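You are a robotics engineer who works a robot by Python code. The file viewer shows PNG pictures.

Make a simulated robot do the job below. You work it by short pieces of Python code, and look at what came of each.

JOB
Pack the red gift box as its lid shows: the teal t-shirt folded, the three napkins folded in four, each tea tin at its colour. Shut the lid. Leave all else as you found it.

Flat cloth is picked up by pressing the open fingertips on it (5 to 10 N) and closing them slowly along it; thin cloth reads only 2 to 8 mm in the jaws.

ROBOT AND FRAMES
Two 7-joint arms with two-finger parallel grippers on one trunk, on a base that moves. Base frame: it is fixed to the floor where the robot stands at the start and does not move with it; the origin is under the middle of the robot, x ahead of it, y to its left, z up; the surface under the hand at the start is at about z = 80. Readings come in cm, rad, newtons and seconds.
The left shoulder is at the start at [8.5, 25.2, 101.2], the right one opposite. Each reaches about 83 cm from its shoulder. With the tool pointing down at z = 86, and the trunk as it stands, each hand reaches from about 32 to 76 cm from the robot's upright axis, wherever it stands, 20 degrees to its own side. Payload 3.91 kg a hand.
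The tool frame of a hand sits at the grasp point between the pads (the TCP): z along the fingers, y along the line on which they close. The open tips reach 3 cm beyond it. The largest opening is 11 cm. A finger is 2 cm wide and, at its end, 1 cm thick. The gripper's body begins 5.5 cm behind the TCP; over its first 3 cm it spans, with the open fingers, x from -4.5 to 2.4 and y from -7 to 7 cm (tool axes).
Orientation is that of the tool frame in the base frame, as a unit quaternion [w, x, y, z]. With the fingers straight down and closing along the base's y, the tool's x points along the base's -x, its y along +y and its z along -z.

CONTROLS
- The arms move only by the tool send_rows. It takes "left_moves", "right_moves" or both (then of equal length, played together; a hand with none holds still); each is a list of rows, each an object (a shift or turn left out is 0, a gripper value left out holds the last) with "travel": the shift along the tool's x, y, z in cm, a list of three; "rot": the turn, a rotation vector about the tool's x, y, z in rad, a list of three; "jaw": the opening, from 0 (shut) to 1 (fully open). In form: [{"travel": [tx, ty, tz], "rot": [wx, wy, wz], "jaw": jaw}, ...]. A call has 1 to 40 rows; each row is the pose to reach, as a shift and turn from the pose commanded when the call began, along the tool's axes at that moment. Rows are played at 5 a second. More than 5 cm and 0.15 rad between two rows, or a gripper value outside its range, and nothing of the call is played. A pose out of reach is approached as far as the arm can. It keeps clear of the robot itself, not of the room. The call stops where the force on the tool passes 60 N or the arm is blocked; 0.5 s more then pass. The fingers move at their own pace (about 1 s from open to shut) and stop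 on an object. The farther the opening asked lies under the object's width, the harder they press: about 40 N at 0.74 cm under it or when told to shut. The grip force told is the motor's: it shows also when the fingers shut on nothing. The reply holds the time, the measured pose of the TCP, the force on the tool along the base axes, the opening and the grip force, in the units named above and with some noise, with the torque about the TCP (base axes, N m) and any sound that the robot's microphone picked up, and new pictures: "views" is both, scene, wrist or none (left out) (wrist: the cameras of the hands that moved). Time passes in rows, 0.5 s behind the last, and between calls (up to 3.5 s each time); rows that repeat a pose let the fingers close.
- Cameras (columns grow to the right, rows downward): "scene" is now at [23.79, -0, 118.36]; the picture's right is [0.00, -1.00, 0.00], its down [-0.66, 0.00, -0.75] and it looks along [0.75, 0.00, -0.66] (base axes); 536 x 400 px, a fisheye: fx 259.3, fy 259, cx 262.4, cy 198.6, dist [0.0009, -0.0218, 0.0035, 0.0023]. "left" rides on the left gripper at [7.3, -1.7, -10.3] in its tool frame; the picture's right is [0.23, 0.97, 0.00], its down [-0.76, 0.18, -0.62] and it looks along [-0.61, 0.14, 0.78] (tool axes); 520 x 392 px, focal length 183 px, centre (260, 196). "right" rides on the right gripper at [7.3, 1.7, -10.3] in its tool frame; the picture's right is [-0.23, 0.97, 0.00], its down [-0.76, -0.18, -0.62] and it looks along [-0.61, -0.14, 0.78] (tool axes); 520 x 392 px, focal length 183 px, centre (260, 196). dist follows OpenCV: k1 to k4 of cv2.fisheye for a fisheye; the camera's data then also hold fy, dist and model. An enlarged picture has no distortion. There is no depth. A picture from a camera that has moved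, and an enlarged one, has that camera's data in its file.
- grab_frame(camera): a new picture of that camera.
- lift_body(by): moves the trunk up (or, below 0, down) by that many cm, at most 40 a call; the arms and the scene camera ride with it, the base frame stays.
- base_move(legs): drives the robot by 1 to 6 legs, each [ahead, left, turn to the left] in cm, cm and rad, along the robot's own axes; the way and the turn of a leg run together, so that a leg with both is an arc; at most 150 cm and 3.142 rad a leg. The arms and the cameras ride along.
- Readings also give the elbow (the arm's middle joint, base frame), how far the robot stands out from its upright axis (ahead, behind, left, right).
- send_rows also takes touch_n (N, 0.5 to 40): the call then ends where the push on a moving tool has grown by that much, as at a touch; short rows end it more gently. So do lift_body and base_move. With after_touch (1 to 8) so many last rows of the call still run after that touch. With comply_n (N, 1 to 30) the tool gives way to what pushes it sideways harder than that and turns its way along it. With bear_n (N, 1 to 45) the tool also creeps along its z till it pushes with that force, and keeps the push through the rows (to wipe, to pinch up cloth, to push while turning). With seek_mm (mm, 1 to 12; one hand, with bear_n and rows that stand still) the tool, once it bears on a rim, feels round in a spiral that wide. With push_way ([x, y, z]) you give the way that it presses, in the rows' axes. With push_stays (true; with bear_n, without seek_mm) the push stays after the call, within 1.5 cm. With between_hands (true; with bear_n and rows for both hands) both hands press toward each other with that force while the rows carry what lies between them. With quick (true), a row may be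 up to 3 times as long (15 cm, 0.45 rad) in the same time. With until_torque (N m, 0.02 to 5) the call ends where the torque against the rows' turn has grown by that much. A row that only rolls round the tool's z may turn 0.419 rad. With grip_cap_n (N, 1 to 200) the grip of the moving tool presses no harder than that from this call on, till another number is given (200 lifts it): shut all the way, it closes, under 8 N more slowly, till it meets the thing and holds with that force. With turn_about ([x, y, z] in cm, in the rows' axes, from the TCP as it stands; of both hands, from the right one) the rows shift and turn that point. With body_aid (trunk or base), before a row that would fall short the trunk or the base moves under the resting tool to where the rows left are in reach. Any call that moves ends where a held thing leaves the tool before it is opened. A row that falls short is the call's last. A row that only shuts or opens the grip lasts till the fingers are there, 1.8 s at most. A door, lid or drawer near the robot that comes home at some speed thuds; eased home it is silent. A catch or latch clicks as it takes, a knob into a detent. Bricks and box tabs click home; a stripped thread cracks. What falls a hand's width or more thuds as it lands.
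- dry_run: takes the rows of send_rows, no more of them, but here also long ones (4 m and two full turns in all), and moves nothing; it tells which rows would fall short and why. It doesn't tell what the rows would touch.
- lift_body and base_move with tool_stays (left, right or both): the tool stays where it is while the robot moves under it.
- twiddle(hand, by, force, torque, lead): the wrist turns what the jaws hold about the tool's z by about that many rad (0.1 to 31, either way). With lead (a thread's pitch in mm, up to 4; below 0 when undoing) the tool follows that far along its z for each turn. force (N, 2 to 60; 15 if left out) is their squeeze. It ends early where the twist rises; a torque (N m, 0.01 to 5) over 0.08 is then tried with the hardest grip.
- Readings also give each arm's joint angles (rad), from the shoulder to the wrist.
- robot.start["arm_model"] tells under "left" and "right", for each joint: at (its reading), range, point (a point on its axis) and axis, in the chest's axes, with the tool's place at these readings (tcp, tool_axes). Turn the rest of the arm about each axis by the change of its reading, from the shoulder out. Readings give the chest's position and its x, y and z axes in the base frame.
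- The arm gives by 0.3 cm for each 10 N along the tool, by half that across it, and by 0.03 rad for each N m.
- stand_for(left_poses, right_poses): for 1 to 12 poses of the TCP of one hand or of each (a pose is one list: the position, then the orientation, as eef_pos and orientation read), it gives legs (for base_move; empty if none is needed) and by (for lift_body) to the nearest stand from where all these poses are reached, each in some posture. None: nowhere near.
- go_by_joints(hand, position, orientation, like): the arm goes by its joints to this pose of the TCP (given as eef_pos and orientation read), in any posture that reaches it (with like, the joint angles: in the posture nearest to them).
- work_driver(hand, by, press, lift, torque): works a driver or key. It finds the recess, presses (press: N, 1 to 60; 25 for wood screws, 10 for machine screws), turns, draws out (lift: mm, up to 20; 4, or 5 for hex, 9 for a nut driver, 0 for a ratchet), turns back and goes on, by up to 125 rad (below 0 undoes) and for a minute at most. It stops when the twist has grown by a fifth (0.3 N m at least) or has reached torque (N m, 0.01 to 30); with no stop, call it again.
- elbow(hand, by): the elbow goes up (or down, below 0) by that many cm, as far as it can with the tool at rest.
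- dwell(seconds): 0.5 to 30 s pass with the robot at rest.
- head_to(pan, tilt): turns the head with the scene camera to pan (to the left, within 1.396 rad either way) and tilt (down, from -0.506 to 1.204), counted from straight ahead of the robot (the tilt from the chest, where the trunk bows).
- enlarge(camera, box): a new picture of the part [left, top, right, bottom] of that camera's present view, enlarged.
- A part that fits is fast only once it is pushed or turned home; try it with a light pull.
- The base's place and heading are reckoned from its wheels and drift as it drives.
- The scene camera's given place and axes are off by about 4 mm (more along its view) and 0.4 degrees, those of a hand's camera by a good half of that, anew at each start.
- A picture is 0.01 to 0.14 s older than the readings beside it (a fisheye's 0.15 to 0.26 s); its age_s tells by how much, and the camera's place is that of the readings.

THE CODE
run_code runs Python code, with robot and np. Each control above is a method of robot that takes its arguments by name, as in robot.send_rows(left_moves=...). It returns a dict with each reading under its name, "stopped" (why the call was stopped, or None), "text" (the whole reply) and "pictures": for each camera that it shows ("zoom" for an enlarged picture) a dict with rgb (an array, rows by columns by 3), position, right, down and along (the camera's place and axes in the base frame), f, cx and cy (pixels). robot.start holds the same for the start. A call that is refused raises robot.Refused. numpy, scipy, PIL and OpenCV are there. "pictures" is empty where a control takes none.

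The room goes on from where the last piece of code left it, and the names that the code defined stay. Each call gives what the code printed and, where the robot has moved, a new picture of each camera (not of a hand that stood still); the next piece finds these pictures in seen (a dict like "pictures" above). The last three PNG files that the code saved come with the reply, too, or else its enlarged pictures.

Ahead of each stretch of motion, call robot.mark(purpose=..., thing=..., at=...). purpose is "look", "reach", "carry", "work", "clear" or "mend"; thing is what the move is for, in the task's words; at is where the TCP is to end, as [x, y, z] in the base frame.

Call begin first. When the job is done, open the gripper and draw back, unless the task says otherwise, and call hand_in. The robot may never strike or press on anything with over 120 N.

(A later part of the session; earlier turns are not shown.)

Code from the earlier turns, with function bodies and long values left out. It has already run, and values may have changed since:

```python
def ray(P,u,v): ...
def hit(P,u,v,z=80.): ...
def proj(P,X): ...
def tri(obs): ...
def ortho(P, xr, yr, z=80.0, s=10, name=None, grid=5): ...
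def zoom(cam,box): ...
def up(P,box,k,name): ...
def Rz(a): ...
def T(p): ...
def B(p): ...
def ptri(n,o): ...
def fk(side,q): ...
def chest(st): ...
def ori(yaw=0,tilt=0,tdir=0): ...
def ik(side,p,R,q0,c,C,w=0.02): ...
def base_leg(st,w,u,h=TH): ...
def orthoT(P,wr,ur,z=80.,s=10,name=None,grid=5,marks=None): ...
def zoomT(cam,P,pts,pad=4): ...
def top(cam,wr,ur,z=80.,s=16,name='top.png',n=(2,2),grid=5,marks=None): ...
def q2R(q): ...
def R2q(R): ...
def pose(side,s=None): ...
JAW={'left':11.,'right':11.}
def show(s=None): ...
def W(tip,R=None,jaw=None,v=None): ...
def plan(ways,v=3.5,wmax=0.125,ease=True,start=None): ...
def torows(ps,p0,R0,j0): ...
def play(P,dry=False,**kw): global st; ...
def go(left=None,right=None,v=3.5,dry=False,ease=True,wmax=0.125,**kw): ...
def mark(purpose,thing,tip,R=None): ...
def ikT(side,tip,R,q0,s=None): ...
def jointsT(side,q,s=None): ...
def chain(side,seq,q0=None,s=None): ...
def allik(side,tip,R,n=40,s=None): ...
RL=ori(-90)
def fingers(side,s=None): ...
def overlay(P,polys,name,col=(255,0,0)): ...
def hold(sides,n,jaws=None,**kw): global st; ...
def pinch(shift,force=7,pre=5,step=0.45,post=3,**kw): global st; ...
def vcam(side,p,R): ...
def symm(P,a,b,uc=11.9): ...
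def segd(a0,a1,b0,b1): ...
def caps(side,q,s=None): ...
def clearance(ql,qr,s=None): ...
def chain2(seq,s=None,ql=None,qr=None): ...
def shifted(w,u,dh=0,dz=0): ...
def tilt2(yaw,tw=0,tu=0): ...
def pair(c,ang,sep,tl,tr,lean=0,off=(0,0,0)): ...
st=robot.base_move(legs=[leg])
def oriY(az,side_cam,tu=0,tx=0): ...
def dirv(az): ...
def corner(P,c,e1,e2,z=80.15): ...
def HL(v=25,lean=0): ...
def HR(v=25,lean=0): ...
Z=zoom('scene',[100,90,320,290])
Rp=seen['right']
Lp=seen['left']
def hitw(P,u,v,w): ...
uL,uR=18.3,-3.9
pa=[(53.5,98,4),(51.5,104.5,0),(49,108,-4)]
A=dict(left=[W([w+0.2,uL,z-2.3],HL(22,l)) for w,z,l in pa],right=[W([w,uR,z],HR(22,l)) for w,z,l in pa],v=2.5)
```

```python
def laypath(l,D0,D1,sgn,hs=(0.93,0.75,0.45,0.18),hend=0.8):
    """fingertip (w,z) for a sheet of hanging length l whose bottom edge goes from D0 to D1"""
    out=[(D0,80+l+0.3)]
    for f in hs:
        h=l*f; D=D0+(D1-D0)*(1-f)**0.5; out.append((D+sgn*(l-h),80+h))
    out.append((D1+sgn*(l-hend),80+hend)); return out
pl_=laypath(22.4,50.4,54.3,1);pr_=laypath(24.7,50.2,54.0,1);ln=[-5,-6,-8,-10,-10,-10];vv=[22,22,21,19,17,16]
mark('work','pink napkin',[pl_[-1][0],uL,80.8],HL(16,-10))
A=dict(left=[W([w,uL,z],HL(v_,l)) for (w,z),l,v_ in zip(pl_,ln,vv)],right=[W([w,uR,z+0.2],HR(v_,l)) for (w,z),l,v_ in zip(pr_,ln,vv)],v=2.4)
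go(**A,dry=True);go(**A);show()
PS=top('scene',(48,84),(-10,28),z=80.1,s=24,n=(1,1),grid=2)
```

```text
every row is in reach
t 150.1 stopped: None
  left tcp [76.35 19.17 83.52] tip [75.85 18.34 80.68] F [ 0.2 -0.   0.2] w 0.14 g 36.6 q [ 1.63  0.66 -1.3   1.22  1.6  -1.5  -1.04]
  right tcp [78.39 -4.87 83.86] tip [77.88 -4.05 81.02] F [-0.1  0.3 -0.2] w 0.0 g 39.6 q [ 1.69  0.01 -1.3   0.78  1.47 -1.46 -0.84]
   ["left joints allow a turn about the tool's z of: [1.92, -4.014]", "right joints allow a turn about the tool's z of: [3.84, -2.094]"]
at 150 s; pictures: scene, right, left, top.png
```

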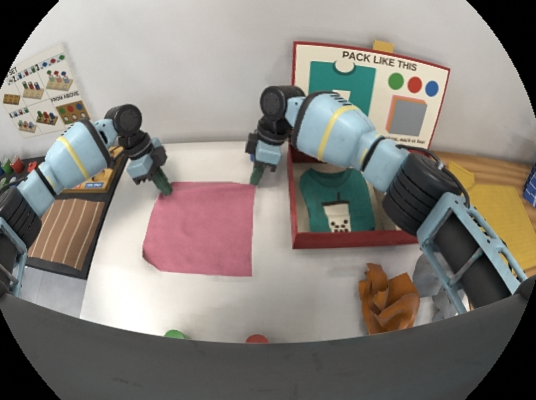

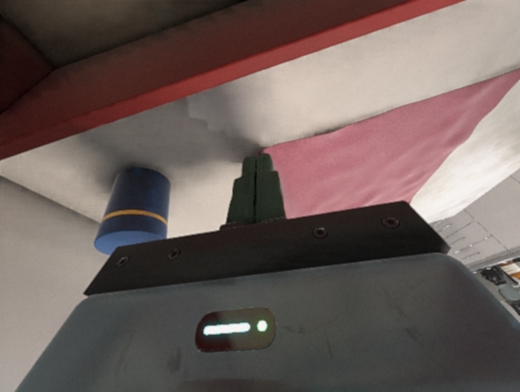

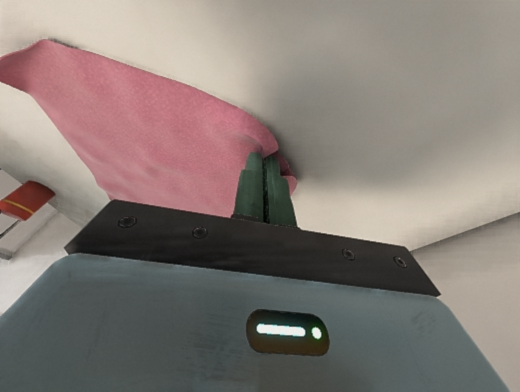

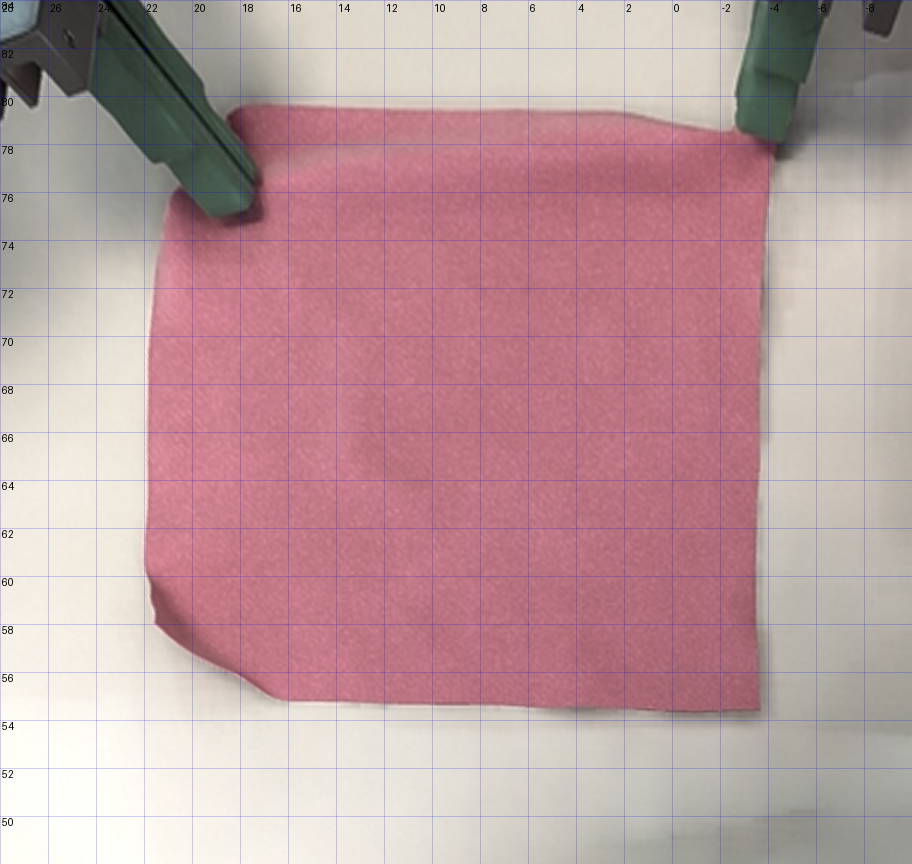

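```python
mark('clear','pink napkin',[68,20.8,85.5],RL)
RL=ori(-90);RR=ori(90)
go(left=[W([76.8,18.6,80.8],None,2.4,v=0.35),W([77.8,19.2,82.5],HL(12,-7),3.2,v=1.2),W([75.5,20,86],HL(6,-3),v=2.5),W([68,20.8,85.5],RL)],
   right=[W([78.7,-4.1,81.1],None,2.4,v=0.35),W([79.2,-4.1,82.8],HR(12,-7),3.2,v=1.2),W([76,-3.3,86.3],HR(6,-3),v=2.5),W([67.6,-2.3,85.5],RR)],v=3.5);show()
PS=top('scene',(48,84),(-10,28),z=80.1,s=24,n=(1,1),grid=2)
PL=top('left',(50,84),(12,28),z=80.1,s=22,name='tl.png',n=(1,1),grid=2)
PR=top('right',(50,84),(-10,6),z=80.1,s=22,name='tr.png',n=(1,1),grid=2)
```

```text
t 153.4 stopped: None
  left tcp [68.04 20.78 88.61] tip [68.03 20.78 85.61] F [0.2 0.5 0.2] w 3.2 g 0.0 q [ 1.7   0.9  -1.38  1.85  1.37 -1.57 -0.63]
  right tcp [67.61 -2.16 88.51] tip [67.62 -2.15 85.51] F [-0.1 -0.1 -0.2] w 3.2 g 0.0 q [ 1.75  0.1  -1.46  1.46  1.3  -1.62 -0.23]
   ["left joints allow a turn about the tool's z of: [2.269, -3.665]", "right joints allow a turn about the tool's z of: [3.491, -2.793]"]
at 153 s; pictures: scene, right, left, top.png, tl.png, tr.png
```

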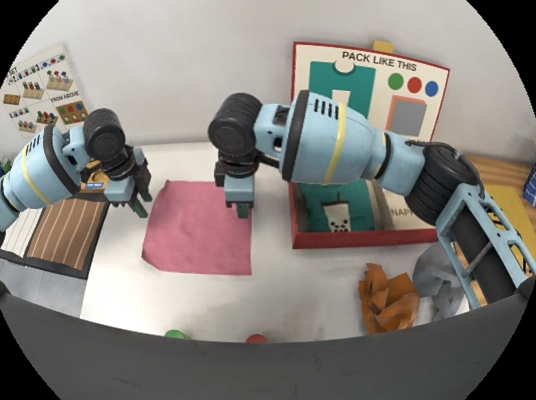

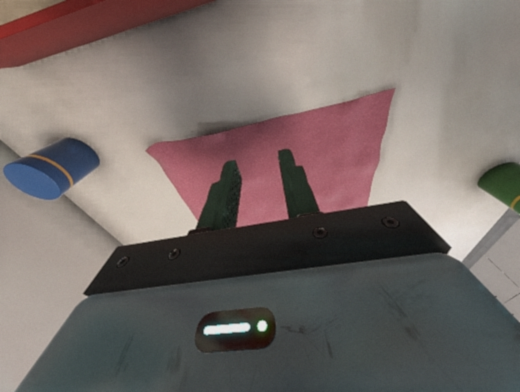

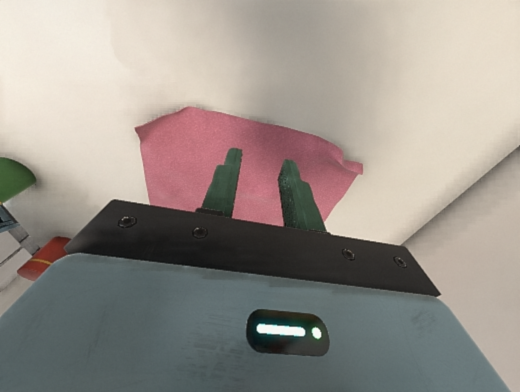

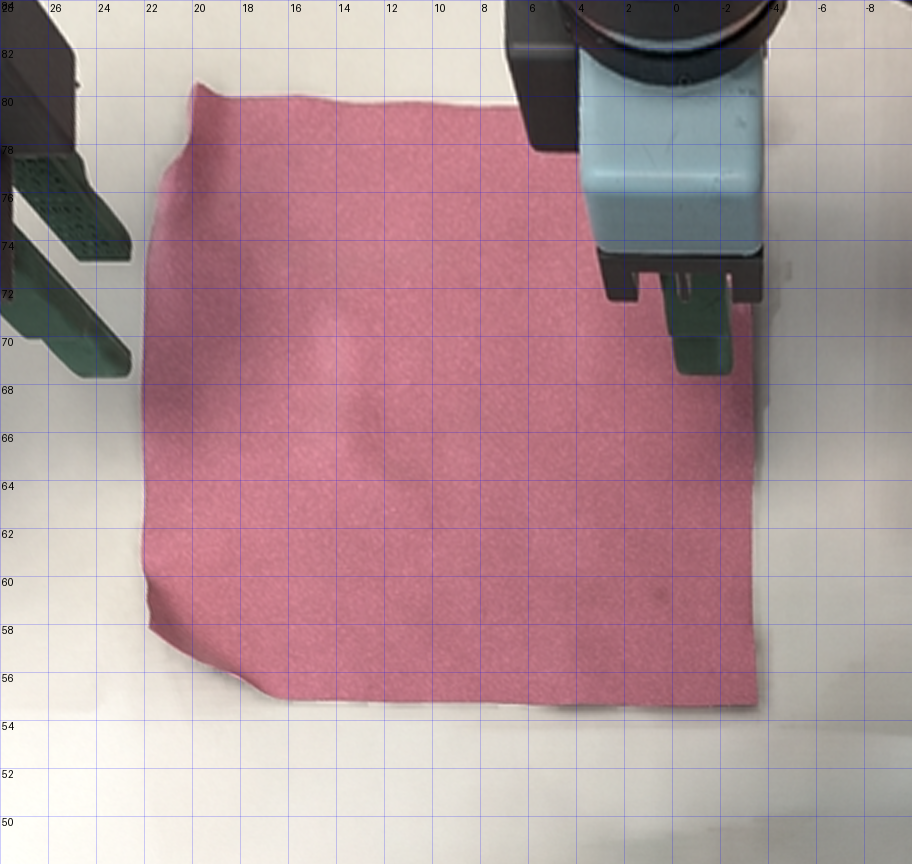

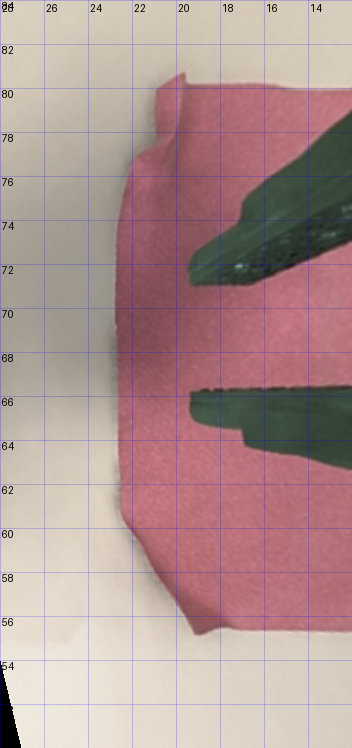

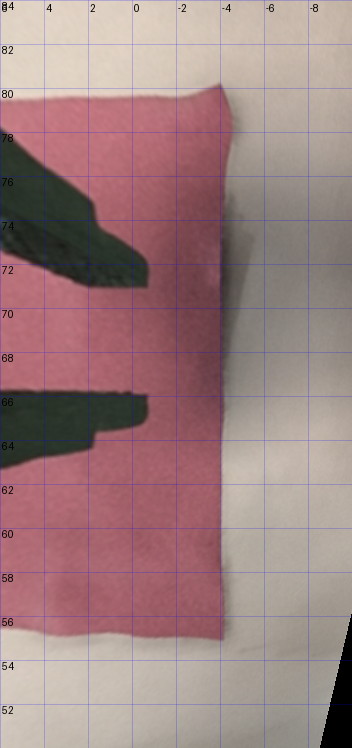

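```python
mark('work','pink napkin',[58.6,21.4,80.2],RL)
go(left=[W([62.6,17.8,83.3]),W([61.5,18.4,82.0],v=1.2),W([59.9,20.0,80.7],v=0.9),W([58.7,21.3,80.15],v=0.7),W([58.5,21.5,80.15],v=0.2),W([60,21.5,83.5],v=1.6),W([67.7,21.1,83],v=3)],v=3);show()
PS=top('scene',(48,84),(-10,28),z=80.1,s=24,n=(1,1),grid=2)
PL=top('left',(50,84),(12,28),z=80.1,s=22,name='tl.png',n=(1,1),grid=2)
```

```text
t 158.0 stopped: None
  left tcp [67.7  21.12 85.9 ] tip [67.69 21.12 82.9 ] F [-0.   0.3  0.1] w 3.2 g 0.1 q [ 1.68  0.91 -1.42  1.84  1.34 -1.51 -0.64]
  right tcp [67.61 -2.17 88.52] tip [67.62 -2.16 85.52] F [-0.1 -0.  -0.2] w 3.2 g 0.1 q [ 1.76  0.1  -1.45  1.47  1.3  -1.63 -0.23]
   ["left joints allow a turn about the tool's z of: [2.269, -3.665]"]
at 158 s; pictures: scene, left, top.png, tl.png
```

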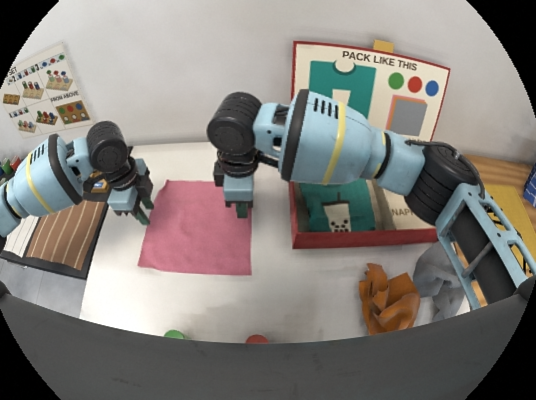

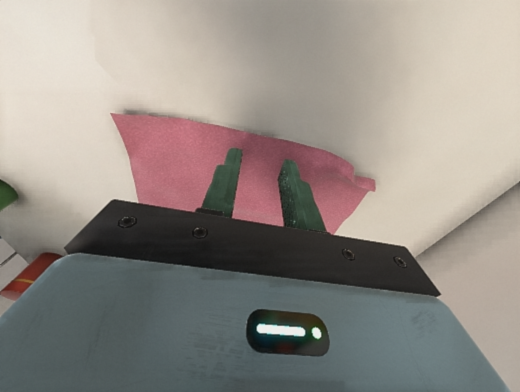

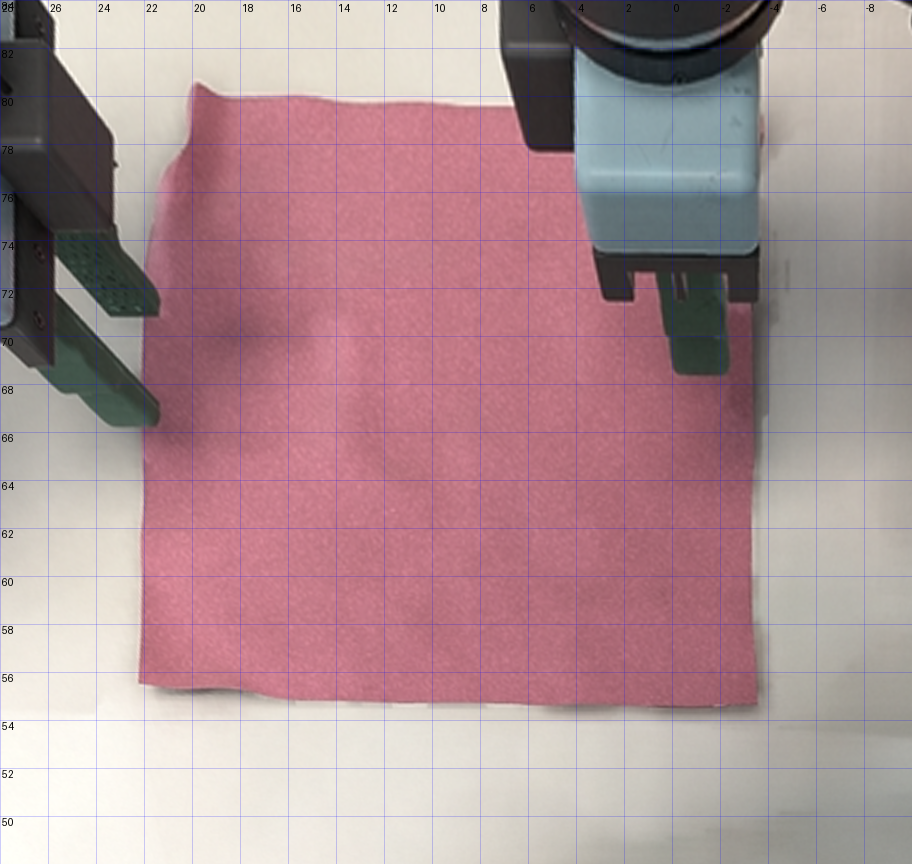

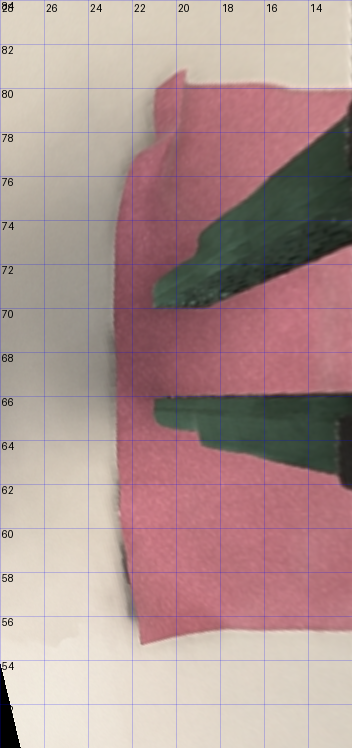

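```python
ZL=zoom('left',[325,150,390,205]);Z=zoom('scene',[148,170,188,210])
```

```text
at 158 s; pictures: 263_zoom.png, 264_zoom.png
```

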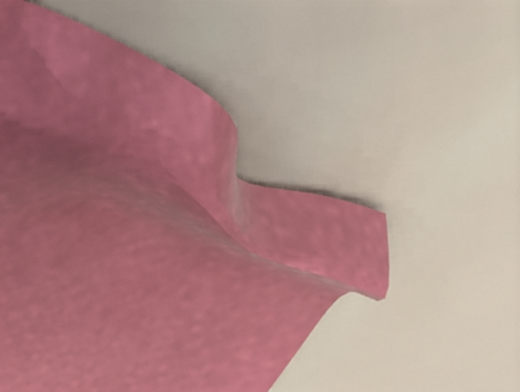

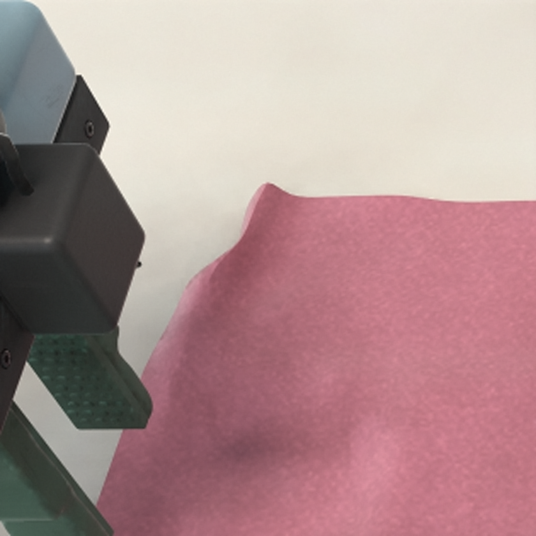

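```python
mark('reach','pink napkin',[67.7,21.2,80],RL)
go(left=[W([67.7,21.2,80.6],RL)],right=[W([67.3,-2.4,80.5],RR)],v=2.5)
mark('work','pink napkin',[67.7,21.2,80],RL)
pinch({'left':[0,0,0],'right':[0,0,0]},force=7,pre=5,step=0.6,post=1);show()
ZL=zoom('left',[200,100,330,200]);ZR=zoom('right',[200,100,330,200])
```

```text
t 163.0 stopped: None
  left tcp [67.65 21.12 83.  ] tip [67.65 21.14 80.  ] F [-0.7 -0.1  6.4] w 0.14 g 39.8 q [ 1.62  0.89 -1.44  1.81  1.29 -1.46 -0.65]
  right tcp [67.31 -2.39 82.74] tip [67.31 -2.41 79.74] F [-0.9 -0.2  8. ] w 0.18 g 39.7 q [ 1.68  0.1  -1.53  1.41  1.24 -1.53 -0.26]
   ["left joints allow a turn about the tool's z of: [2.269, -3.665]", "right joints allow a turn about the tool's z of: [3.665, -2.793]"]
at 163 s; pictures: scene, right, left, 267_zoom.png, 268_zoom.png
```

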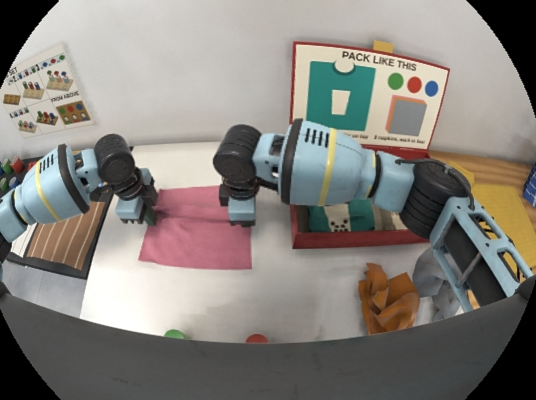

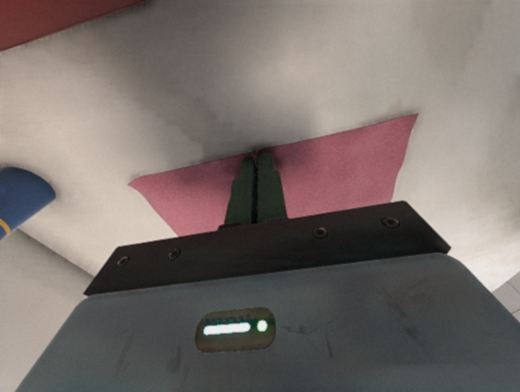

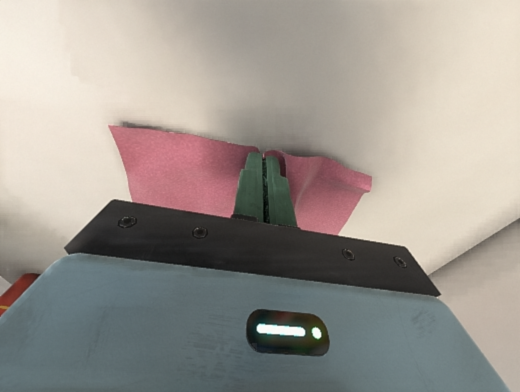

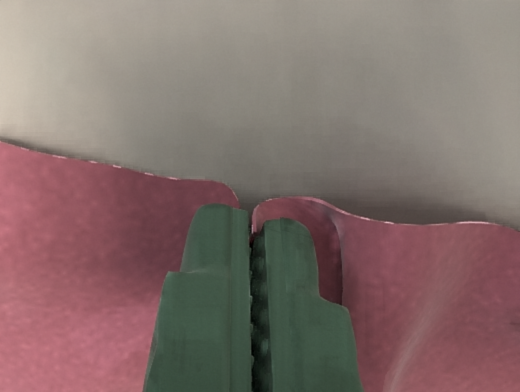

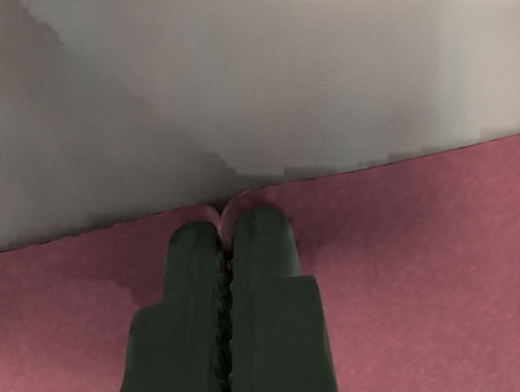

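```python
mark('work','pink napkin',[51,21.1,93.5],RL)
pa=[(67,84.5),(63.5,91.5),(57,94.3),(50.5,93.3)]
go(left=[W([w+0.2,21.15,z],RL) for w,z in pa],right=[W([w-0.2,-2.4,z-0.1],RR) for w,z in pa],v=2.4);show()
ZL=zoom('left',[200,50,340,200]);ZR=zoom('right',[190,50,330,200]);Z=zoom('scene',[110,230,270,320])
```

```text
t 166.1 stopped: None
  left tcp [50.93 21.2  96.01] tip [50.92 21.2  93.01] F [ 0.  -0.4  0.1] w 0.14 g 40.1 q [ 1.77  1.22 -1.29  2.51  1.56 -1.67 -0.28]
  right tcp [50.32 -2.38 95.86] tip [50.33 -2.36 92.86] F [-0.2  0.6 -0.3] w 0.18 g 39.8 q [ 1.86  0.12 -1.45  2.07  1.48 -1.74  0.37]
   ["left joints allow a turn about the tool's z of: [0.0, 0.0]", "right joints allow a turn about the tool's z of: [2.618, -3.316]"]
at 166 s; pictures: scene, right, left, 271_zoom.png, 272_zoom.png, 273_zoom.png
```

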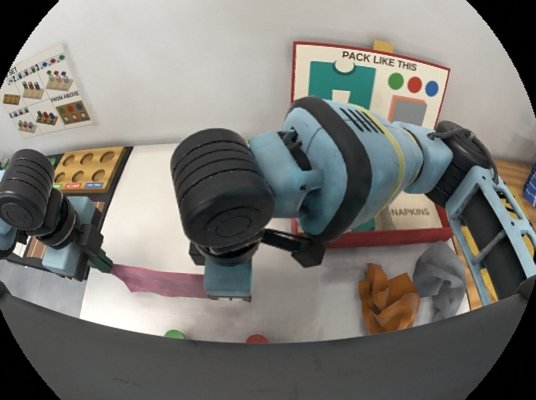

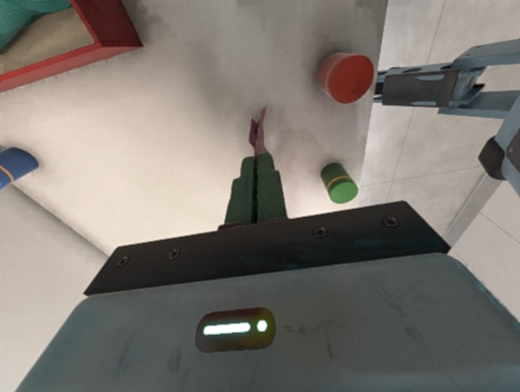

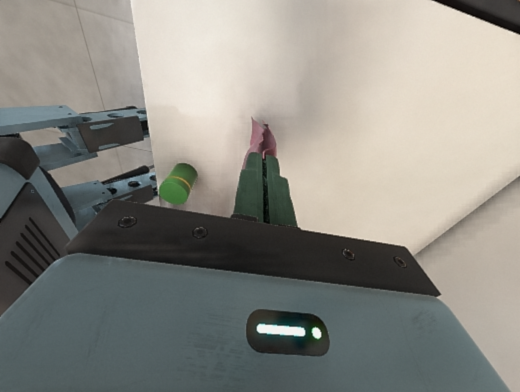

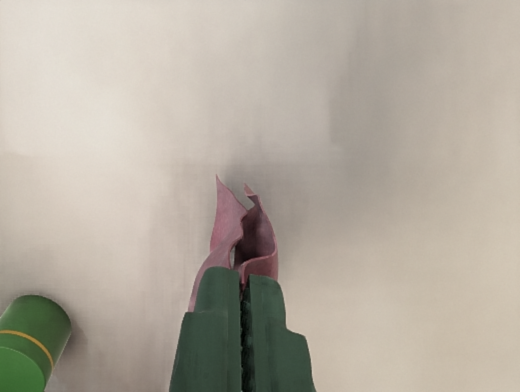

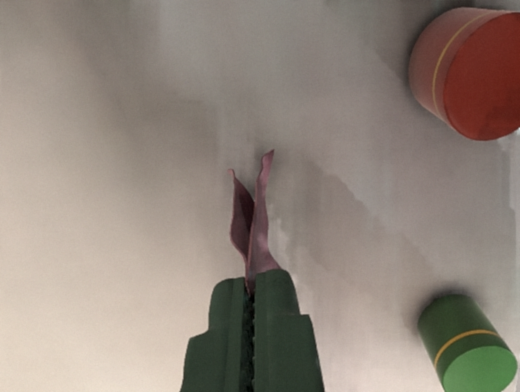

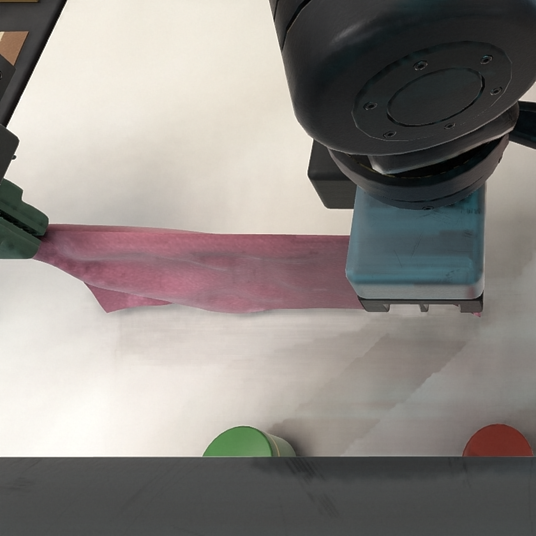

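```python
pp=laypath(11.2,52,56.3,1,hs=(0.9,0.68,0.35),hend=0.8);ln=[-3,-7,-13,-19,-24]
mark('work','pink napkin',[pp[-1][0],21.15,80.8],HL(0,-24))
A=dict(left=[W([w+0.2,21.15,z+0.1],HL(0,l)) for (w,z),l in zip(pp,ln)],right=[W([w-0.2,-2.4,z],HR(0,l)) for (w,z),l in zip(pp,ln)],v=1.8)
go(**A,dry=True);go(**A);show()
PS=top('scene',(50,74),(-10,28),z=80.2,s=24,n=(1,1),grid=2)
```

```text
every row is in reach
t 169.5 stopped: None
  left tcp [67.91 21.16 83.64] tip [66.7  21.16 80.9 ] F [0.1 0.  0.1] w 0.14 g 39.8 q [ 1.66  0.72 -1.43  1.44  1.59 -1.75 -0.84]
  right tcp [67.7  -2.49 83.49] tip [66.48 -2.5  80.75] F [-0.3  0.1 -0.2] w 0.18 g 40.0 q [ 1.69 -0.04 -1.46  0.97  1.58 -1.71 -0.56]
   ["left joints allow a turn about the tool's z of: [2.094, -3.84]", "right joints allow a turn about the tool's z of: [3.491, -2.443]"]
at 170 s; pictures: scene, right, left, top.png
```

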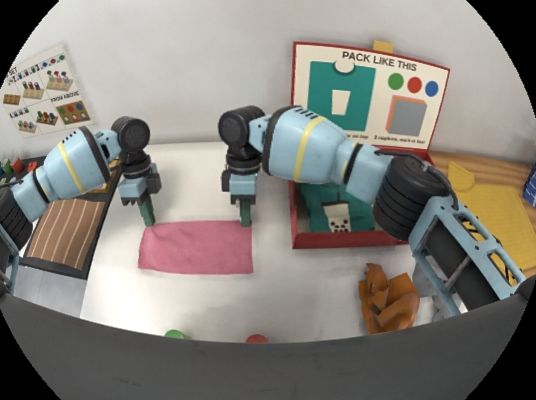

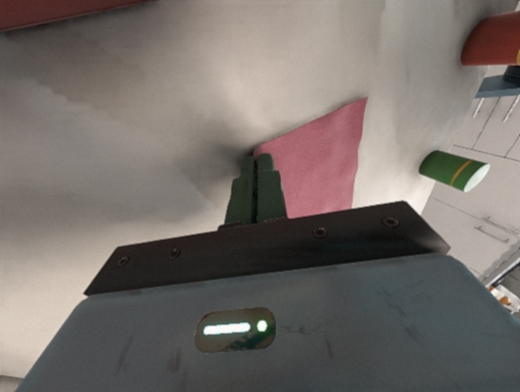

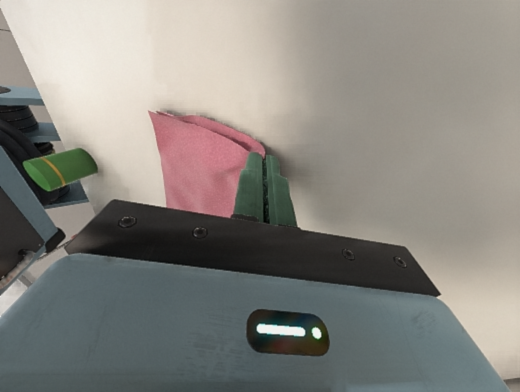

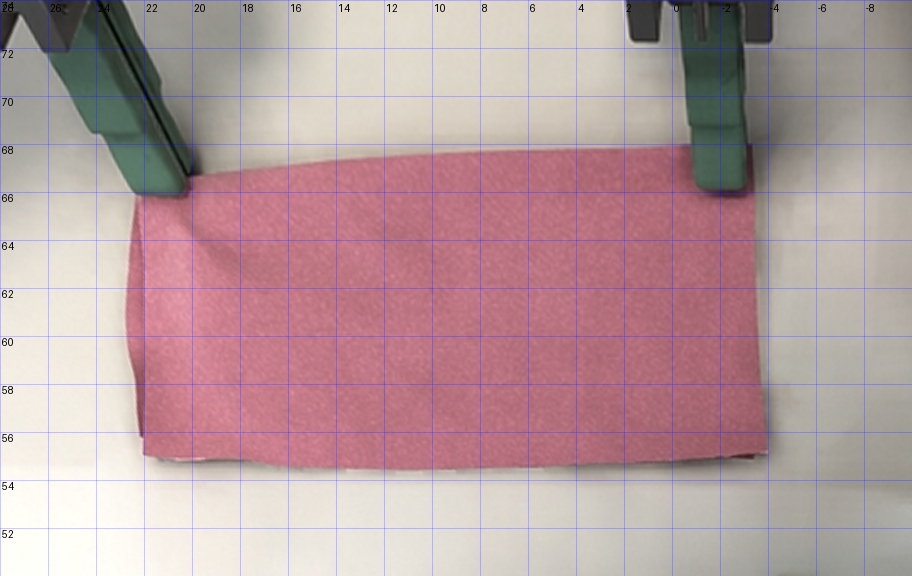

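```python
mark('clear','pink napkin',[61.3,9,85.5],ori(0))
A=dict(left=[W([67.5,21.15,80.9],None,2.4,v=0.35),W([68.8,21.2,82.5],HL(0,-19),3.2,v=1.2),W([68.5,23,88],HL(3,-10),v=2.5),W([64,26.5,93],ori(-70)),W([61,28,95],ori(-50))],
   right=[W([67.3,-2.5,80.8],None,2.4,v=0.35),W([68.6,-2.5,82.4],HR(0,-19),3.2,v=1.2),W([67.5,-1,87],Rz(-0.25)@HR(0,-10),v=2.5),W([63.5,5,88],ori(35)),W([61.3,9,85.5],ori(0))],v=3.5)
go(**A,dry=True);go(**A);show()
PR=top('right',(50,72),(-8,26),z=80.25,s=26,name='tr.png',n=(1,2),grid=2)
```

```text
every row is in reach
t 173.9 stopped: None
  left tcp [61.03 27.99 98.04] tip [61.04 27.99 95.04] F [0.2 0.3 0.2] w 3.17 g 0.1 q [ 1.83  1.22 -1.28  2.12  1.57 -1.7   0.01]
  right tcp [61.26  9.05 88.46] tip [61.27  9.04 85.46] F [-0.1 -0.  -0.1] w 3.2 g 0.1 q [ 1.75 -0.2  -1.5   1.32  1.29 -1.63  1.5 ]
   ["left joints allow a turn about the tool's z of: [2.967, -2.967]", "right joints allow a turn about the tool's z of: [1.571, -4.538]"]
at 174 s; pictures: scene, right, left, tr.png
```

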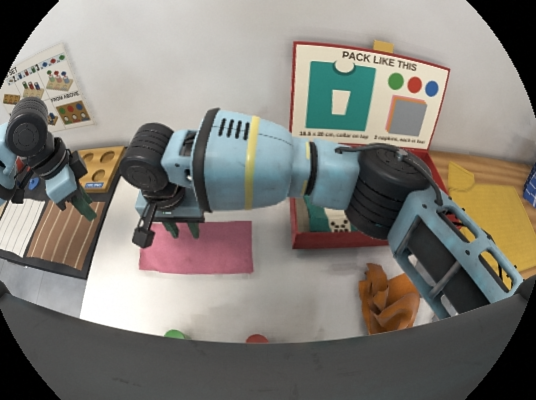

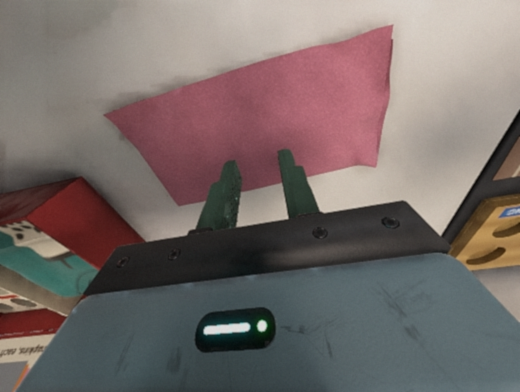

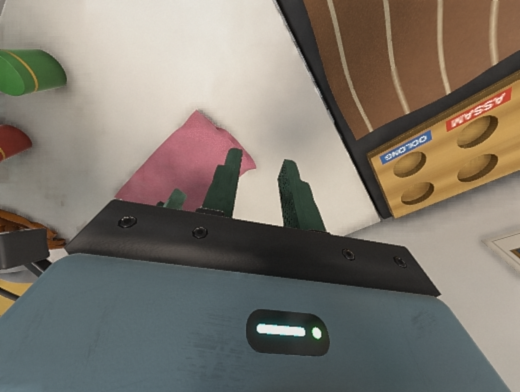

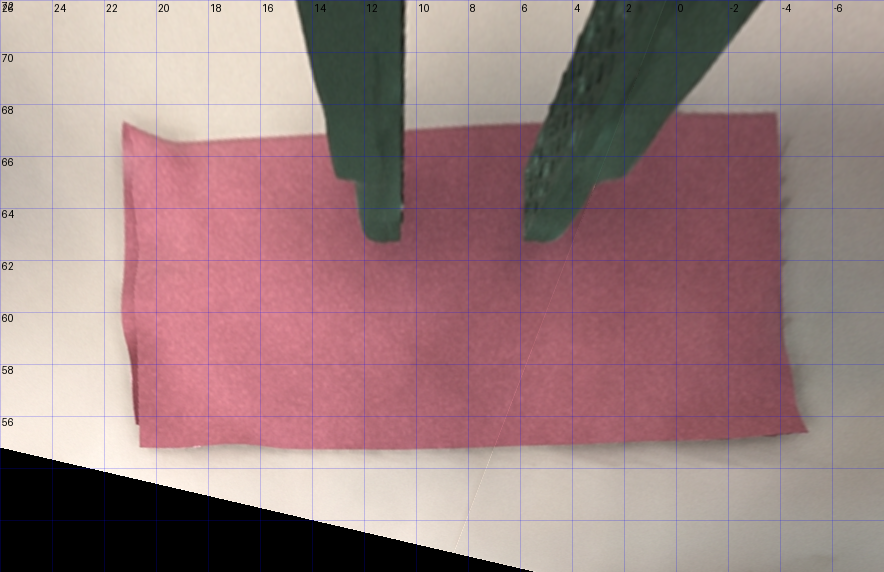

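```python
Rp_=ori(2)
mark('reach','pink napkin',[60.95,8.45,80],Rp_)
go(right=[W([60.95,8.45,80.7],Rp_)],v=2.5)
mark('work','pink napkin',[60.95,8.45,80],Rp_)
pinch({'right':[0,0,0]},force=7,pre=5,step=0.6,post=1);show()
ZR=zoom('right',[130,40,400,220])
mark('carry','pink napkin',[62,4,99],ori(20))
go(right=[W([60.95,8.45,85],Rp_),W([61.2,8,93],ori(4)),W([62,4,99],ori(20))],v=2.2);show()
ZR=zoom('right',[180,40,340,200]);Z=zoom('scene',[130,170,280,290]);ZL=zoom('left',[80,90,280,230])
```

```text
t 178.2 stopped: None
  left tcp [61.01 27.98 98.04] tip [61.02 27.99 95.04] F [0.1 0.3 0.3] w 3.17 g 0.1 q [ 1.83  1.22 -1.28  2.12  1.57 -1.7   0.01]
  right tcp [61.    8.46 82.8 ] tip [61.    8.46 79.8 ] F [-0.5 -0.9  6.7] w 0.0 g 25.9 q [ 1.68 -0.19 -1.58  1.29  1.23 -1.53  1.45]
   ["right joints allow a turn about the tool's z of: [1.745, -4.363]"]
t 180.9 stopped: None
  left tcp [61.05 28.   98.03] tip [61.06 28.   95.03] F [0.3 0.1 0.3] w 3.17 g 0.1 q [ 1.83  1.22 -1.28  2.12  1.57 -1.7   0.01]
  right tcp [ 62.04   3.89 101.69] tip [62.03  3.92 98.69] F [-0.   0.1 -0.3] w 0.0 g 25.9 q [ 2.   -0.05 -1.37  1.5   1.54 -1.76  1.19]
   ["right joints allow a turn about the tool's z of: [1.745, -4.189]"]
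at 181 s; pictures: scene, right, 290_zoom.png, 291_zoom.png, 292_zoom.png
```

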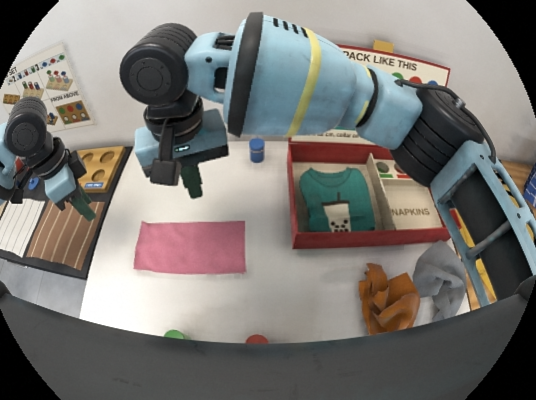

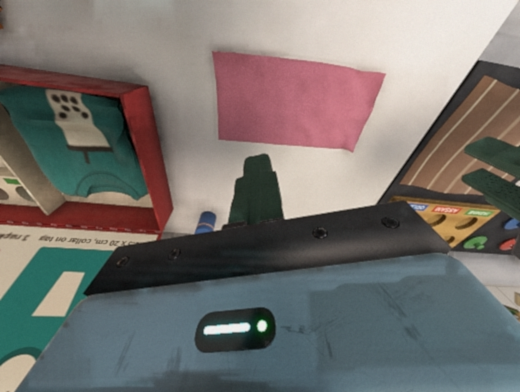

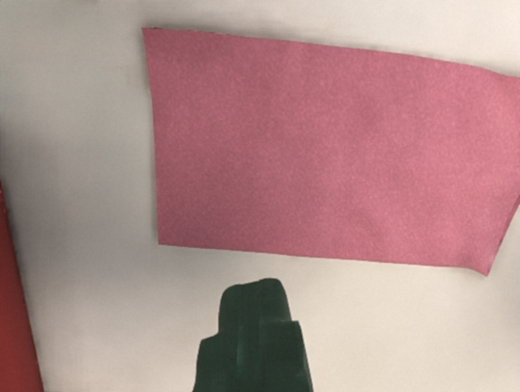

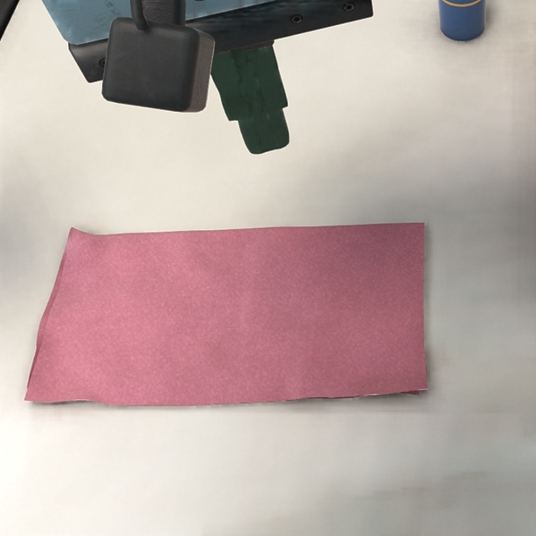

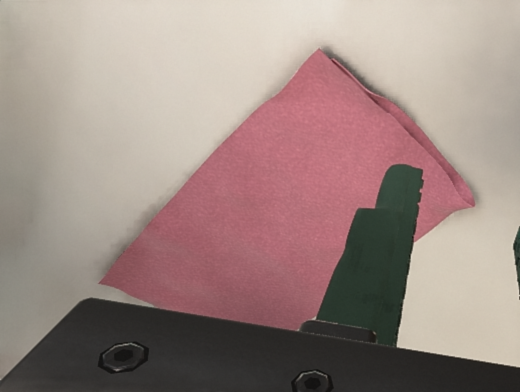

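```python
mark('mend','pink napkin',[60.95,9.9,80],Rp_)
go(right=[W([61.2,9,89],ori(6),5.0),W([60.95,9.9,84.5],Rp_,5.0)],v=3.5);show();tq0=T(st['right_wrist_torque']);print(tq0)
PR=top('right',(50,72),(-8,26),z=80.25,s=26,name='tr.png',n=(1,2),grid=2)
```

```text
t 182.8 stopped: None
  left tcp [61.05 28.   98.03] tip [61.06 28.   95.03] F [0.2 0.2 0. ] w 3.17 g 0.1 q [ 1.83  1.22 -1.28  2.12  1.57 -1.7   0.01]
  right tcp [60.9   9.9  87.45] tip [60.9   9.89 84.45] F [ 0.1 -0.1 -0.2] w 5.0 g 0.2 q [ 1.78 -0.23 -1.57  1.28  1.34 -1.57  1.48]
   ["right joints allow a turn about the tool's z of: [1.571, -4.363]"]
[0.0094441  0.00328769 0.01      ]
at 183 s; pictures: scene, right, tr.png
```

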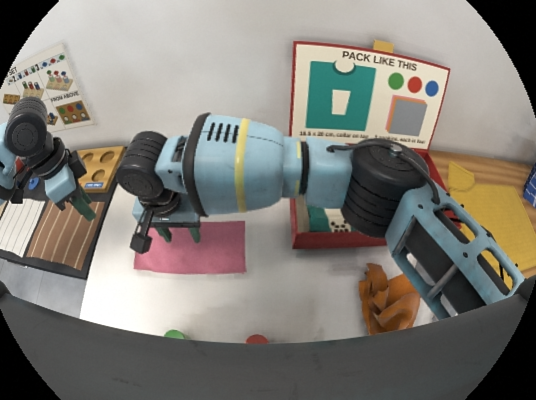

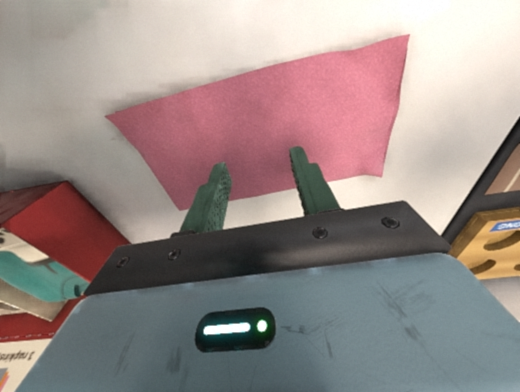

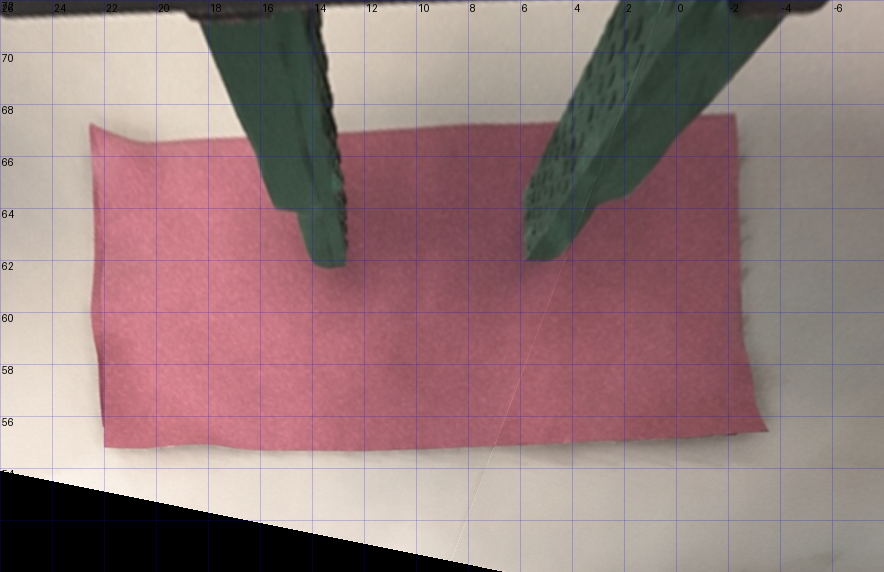

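```python
def balance(side):
    """offset (cm, along tool y) of the centre of pressure at the fingertips"""
    p,R=pose(side);F=R.T@T(st[side+'_force']);M=R.T@T(st[side+'_wrist_torque'])*100
    # M = r x F with r=(x,y,3)
    y=(M[0]+3*F[1])/F[2]; x=(3*F[0]-M[1])/F[2]
    print(side,'F tool',F.round(1),'M',M.round(0),'centre of pressure x %.2f y %.2f'%(x,y),'finger at +-%.1f'%(st[side+'_width']/2+0.5),'tool z',R[:,2].round(3));return y
mark('mend','pink napkin',[60.95,9.9,80],Rp_)
go(right=[W([60.95,9.9,80.6],Rp_)],v=2.0)
hold(['right'],7,bear_n=9);show();balance('right')
```

```text
t 185.5 stopped: None
  left tcp [61.01 27.98 98.01] tip [61.02 27.99 95.01] F [ 0.1  0.1 -0.1] w 3.17 g 0.1 q [ 1.83  1.22 -1.28  2.12  1.57 -1.7   0.01]
  right tcp [60.95  9.91 82.82] tip [60.95  9.89 79.82] F [ 0.4 -0.8  9.1] w 5.0 g 0.2 q [ 1.7  -0.24 -1.62  1.22  1.27 -1.5   1.44]
   ["right joints allow a turn about the tool's z of: [1.571, -4.363]"]
right F tool [-0.4 -0.9 -9.1] M [31.  1. -2.] centre of pressure x 0.23 y -3.08 finger at +-3.0 tool z [ 0.001 -0.006 -1.   ]
at 186 s; pictures: scene, right
```

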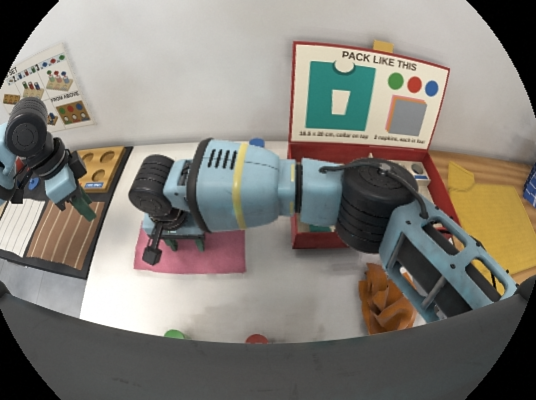

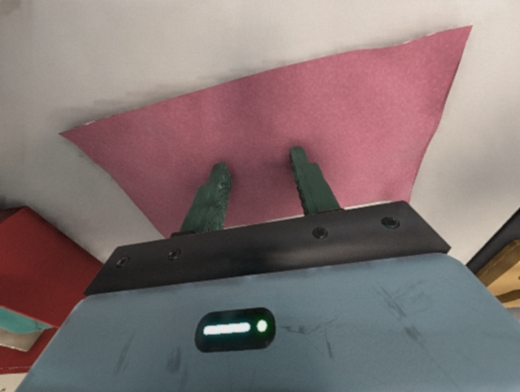

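```python
def level(side,phi,force=9,n=5):
    global st
    st=robot.send_rows(**{side+'_moves':[dict(rot=[float(phi),0,0],jaw=JAW[side]/11)]*n},bear_n=force);return balance(side)
mark('mend','pink napkin',[60.95,9.9,80],Rp_)
level('right',0.018);show()
```

```text
right F tool [ 0.8  0.2 -8.4] M [5. 5. 3.] centre of pressure x 0.29 y -0.61 finger at +-3.0 tool z [ 0.001 -0.014 -1.   ]
t 186.7 stopped: None
  left tcp [61.01 27.99 98.04] tip [61.02 28.   95.04] F [ 0.1  0.1 -0.1] w 3.17 g 0.0 q [ 1.83  1.22 -1.28  2.12  1.57 -1.7   0.01]
  right tcp [60.97  9.92 82.81] tip [60.97  9.87 79.81] F [-0.8  0.2  8.4] w 5.0 g 0.2 q [ 1.71 -0.25 -1.62  1.22  1.28 -1.51  1.44]
   ["right joints allow a turn about the tool's z of: [1.571, -4.363]"]
at 187 s; pictures: scene
```

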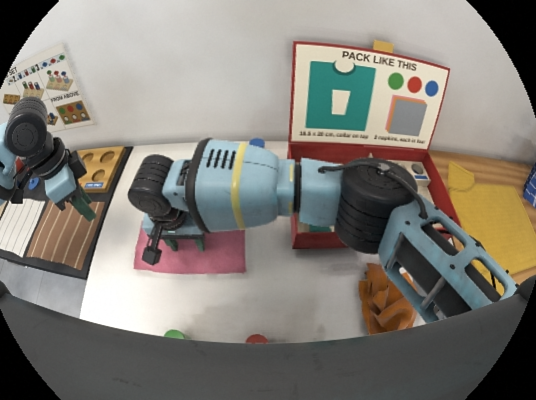

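```python
mark('mend','pink napkin',[60.95,9.9,80],Rp_)
pinch({'right':[0,0,0]},force=8,pre=1,step=0.7,post=1);show()
ZR=zoom('right',[130,40,400,220])
```

```text
t 190.3 stopped: None
  left tcp [61.   27.98 98.06] tip [61.01 27.99 95.06] F [ 0.  -0.1  0. ] w 3.17 g 0.0 q [ 1.83  1.22 -1.28  2.12  1.57 -1.7   0.01]
  right tcp [60.99  9.87 82.81] tip [60.99  9.82 79.81] F [ 0.2 -1.6  9. ] w 0.79 g 32.3 q [ 1.7  -0.25 -1.62  1.22  1.27 -1.51  1.44]
   ["right joints allow a turn about the tool's z of: [1.571, -4.363]"]
at 190 s; pictures: scene, right, 305_zoom.png
```

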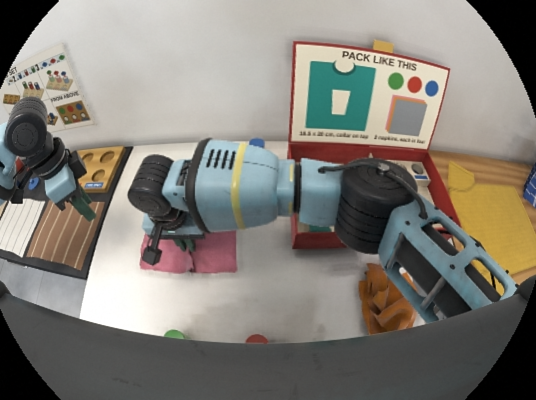

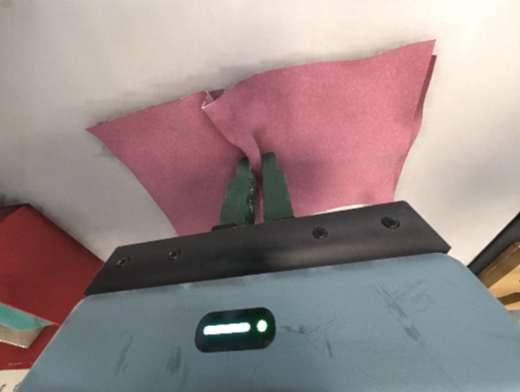

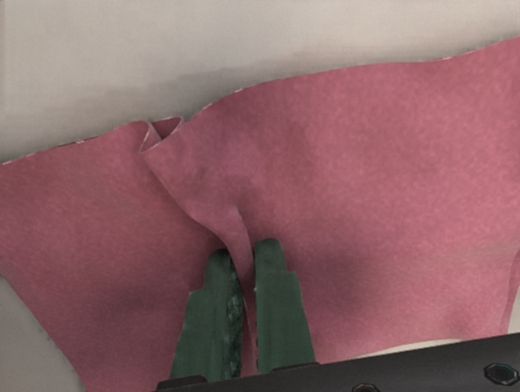

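```python
mark('carry','pink napkin',[62,4,98],ori(20))
go(right=[W([60.95,9.85,85],Rp_),W([61.2,9,92.5],ori(4)),W([62,4,98],ori(20))],v=2.2);show()
ZR=zoom('right',[180,40,340,200]);Z=zoom('scene',[130,170,280,290]);ZL=zoom('left',[60,90,260,230])
```

```text
t 193.1 stopped: None
  left tcp [61.05 28.01 98.01] tip [61.05 28.01 95.01] F [-0.1  0.2  0.1] w 3.17 g 0.1 q [ 1.83  1.22 -1.28  2.12  1.57 -1.7   0.01]
  right tcp [ 62.     4.05 100.66] tip [62.    4.05 97.66] F [-0.2 -0.1 -0.4] w 0.25 g 10.4 q [ 1.96 -0.06 -1.37  1.5   1.5  -1.78  1.2 ]
   ["right joints allow a turn about the tool's z of: [1.745, -4.189]"]
at 193 s; pictures: scene, right, 308_zoom.png, 309_zoom.png, 310_zoom.png
```

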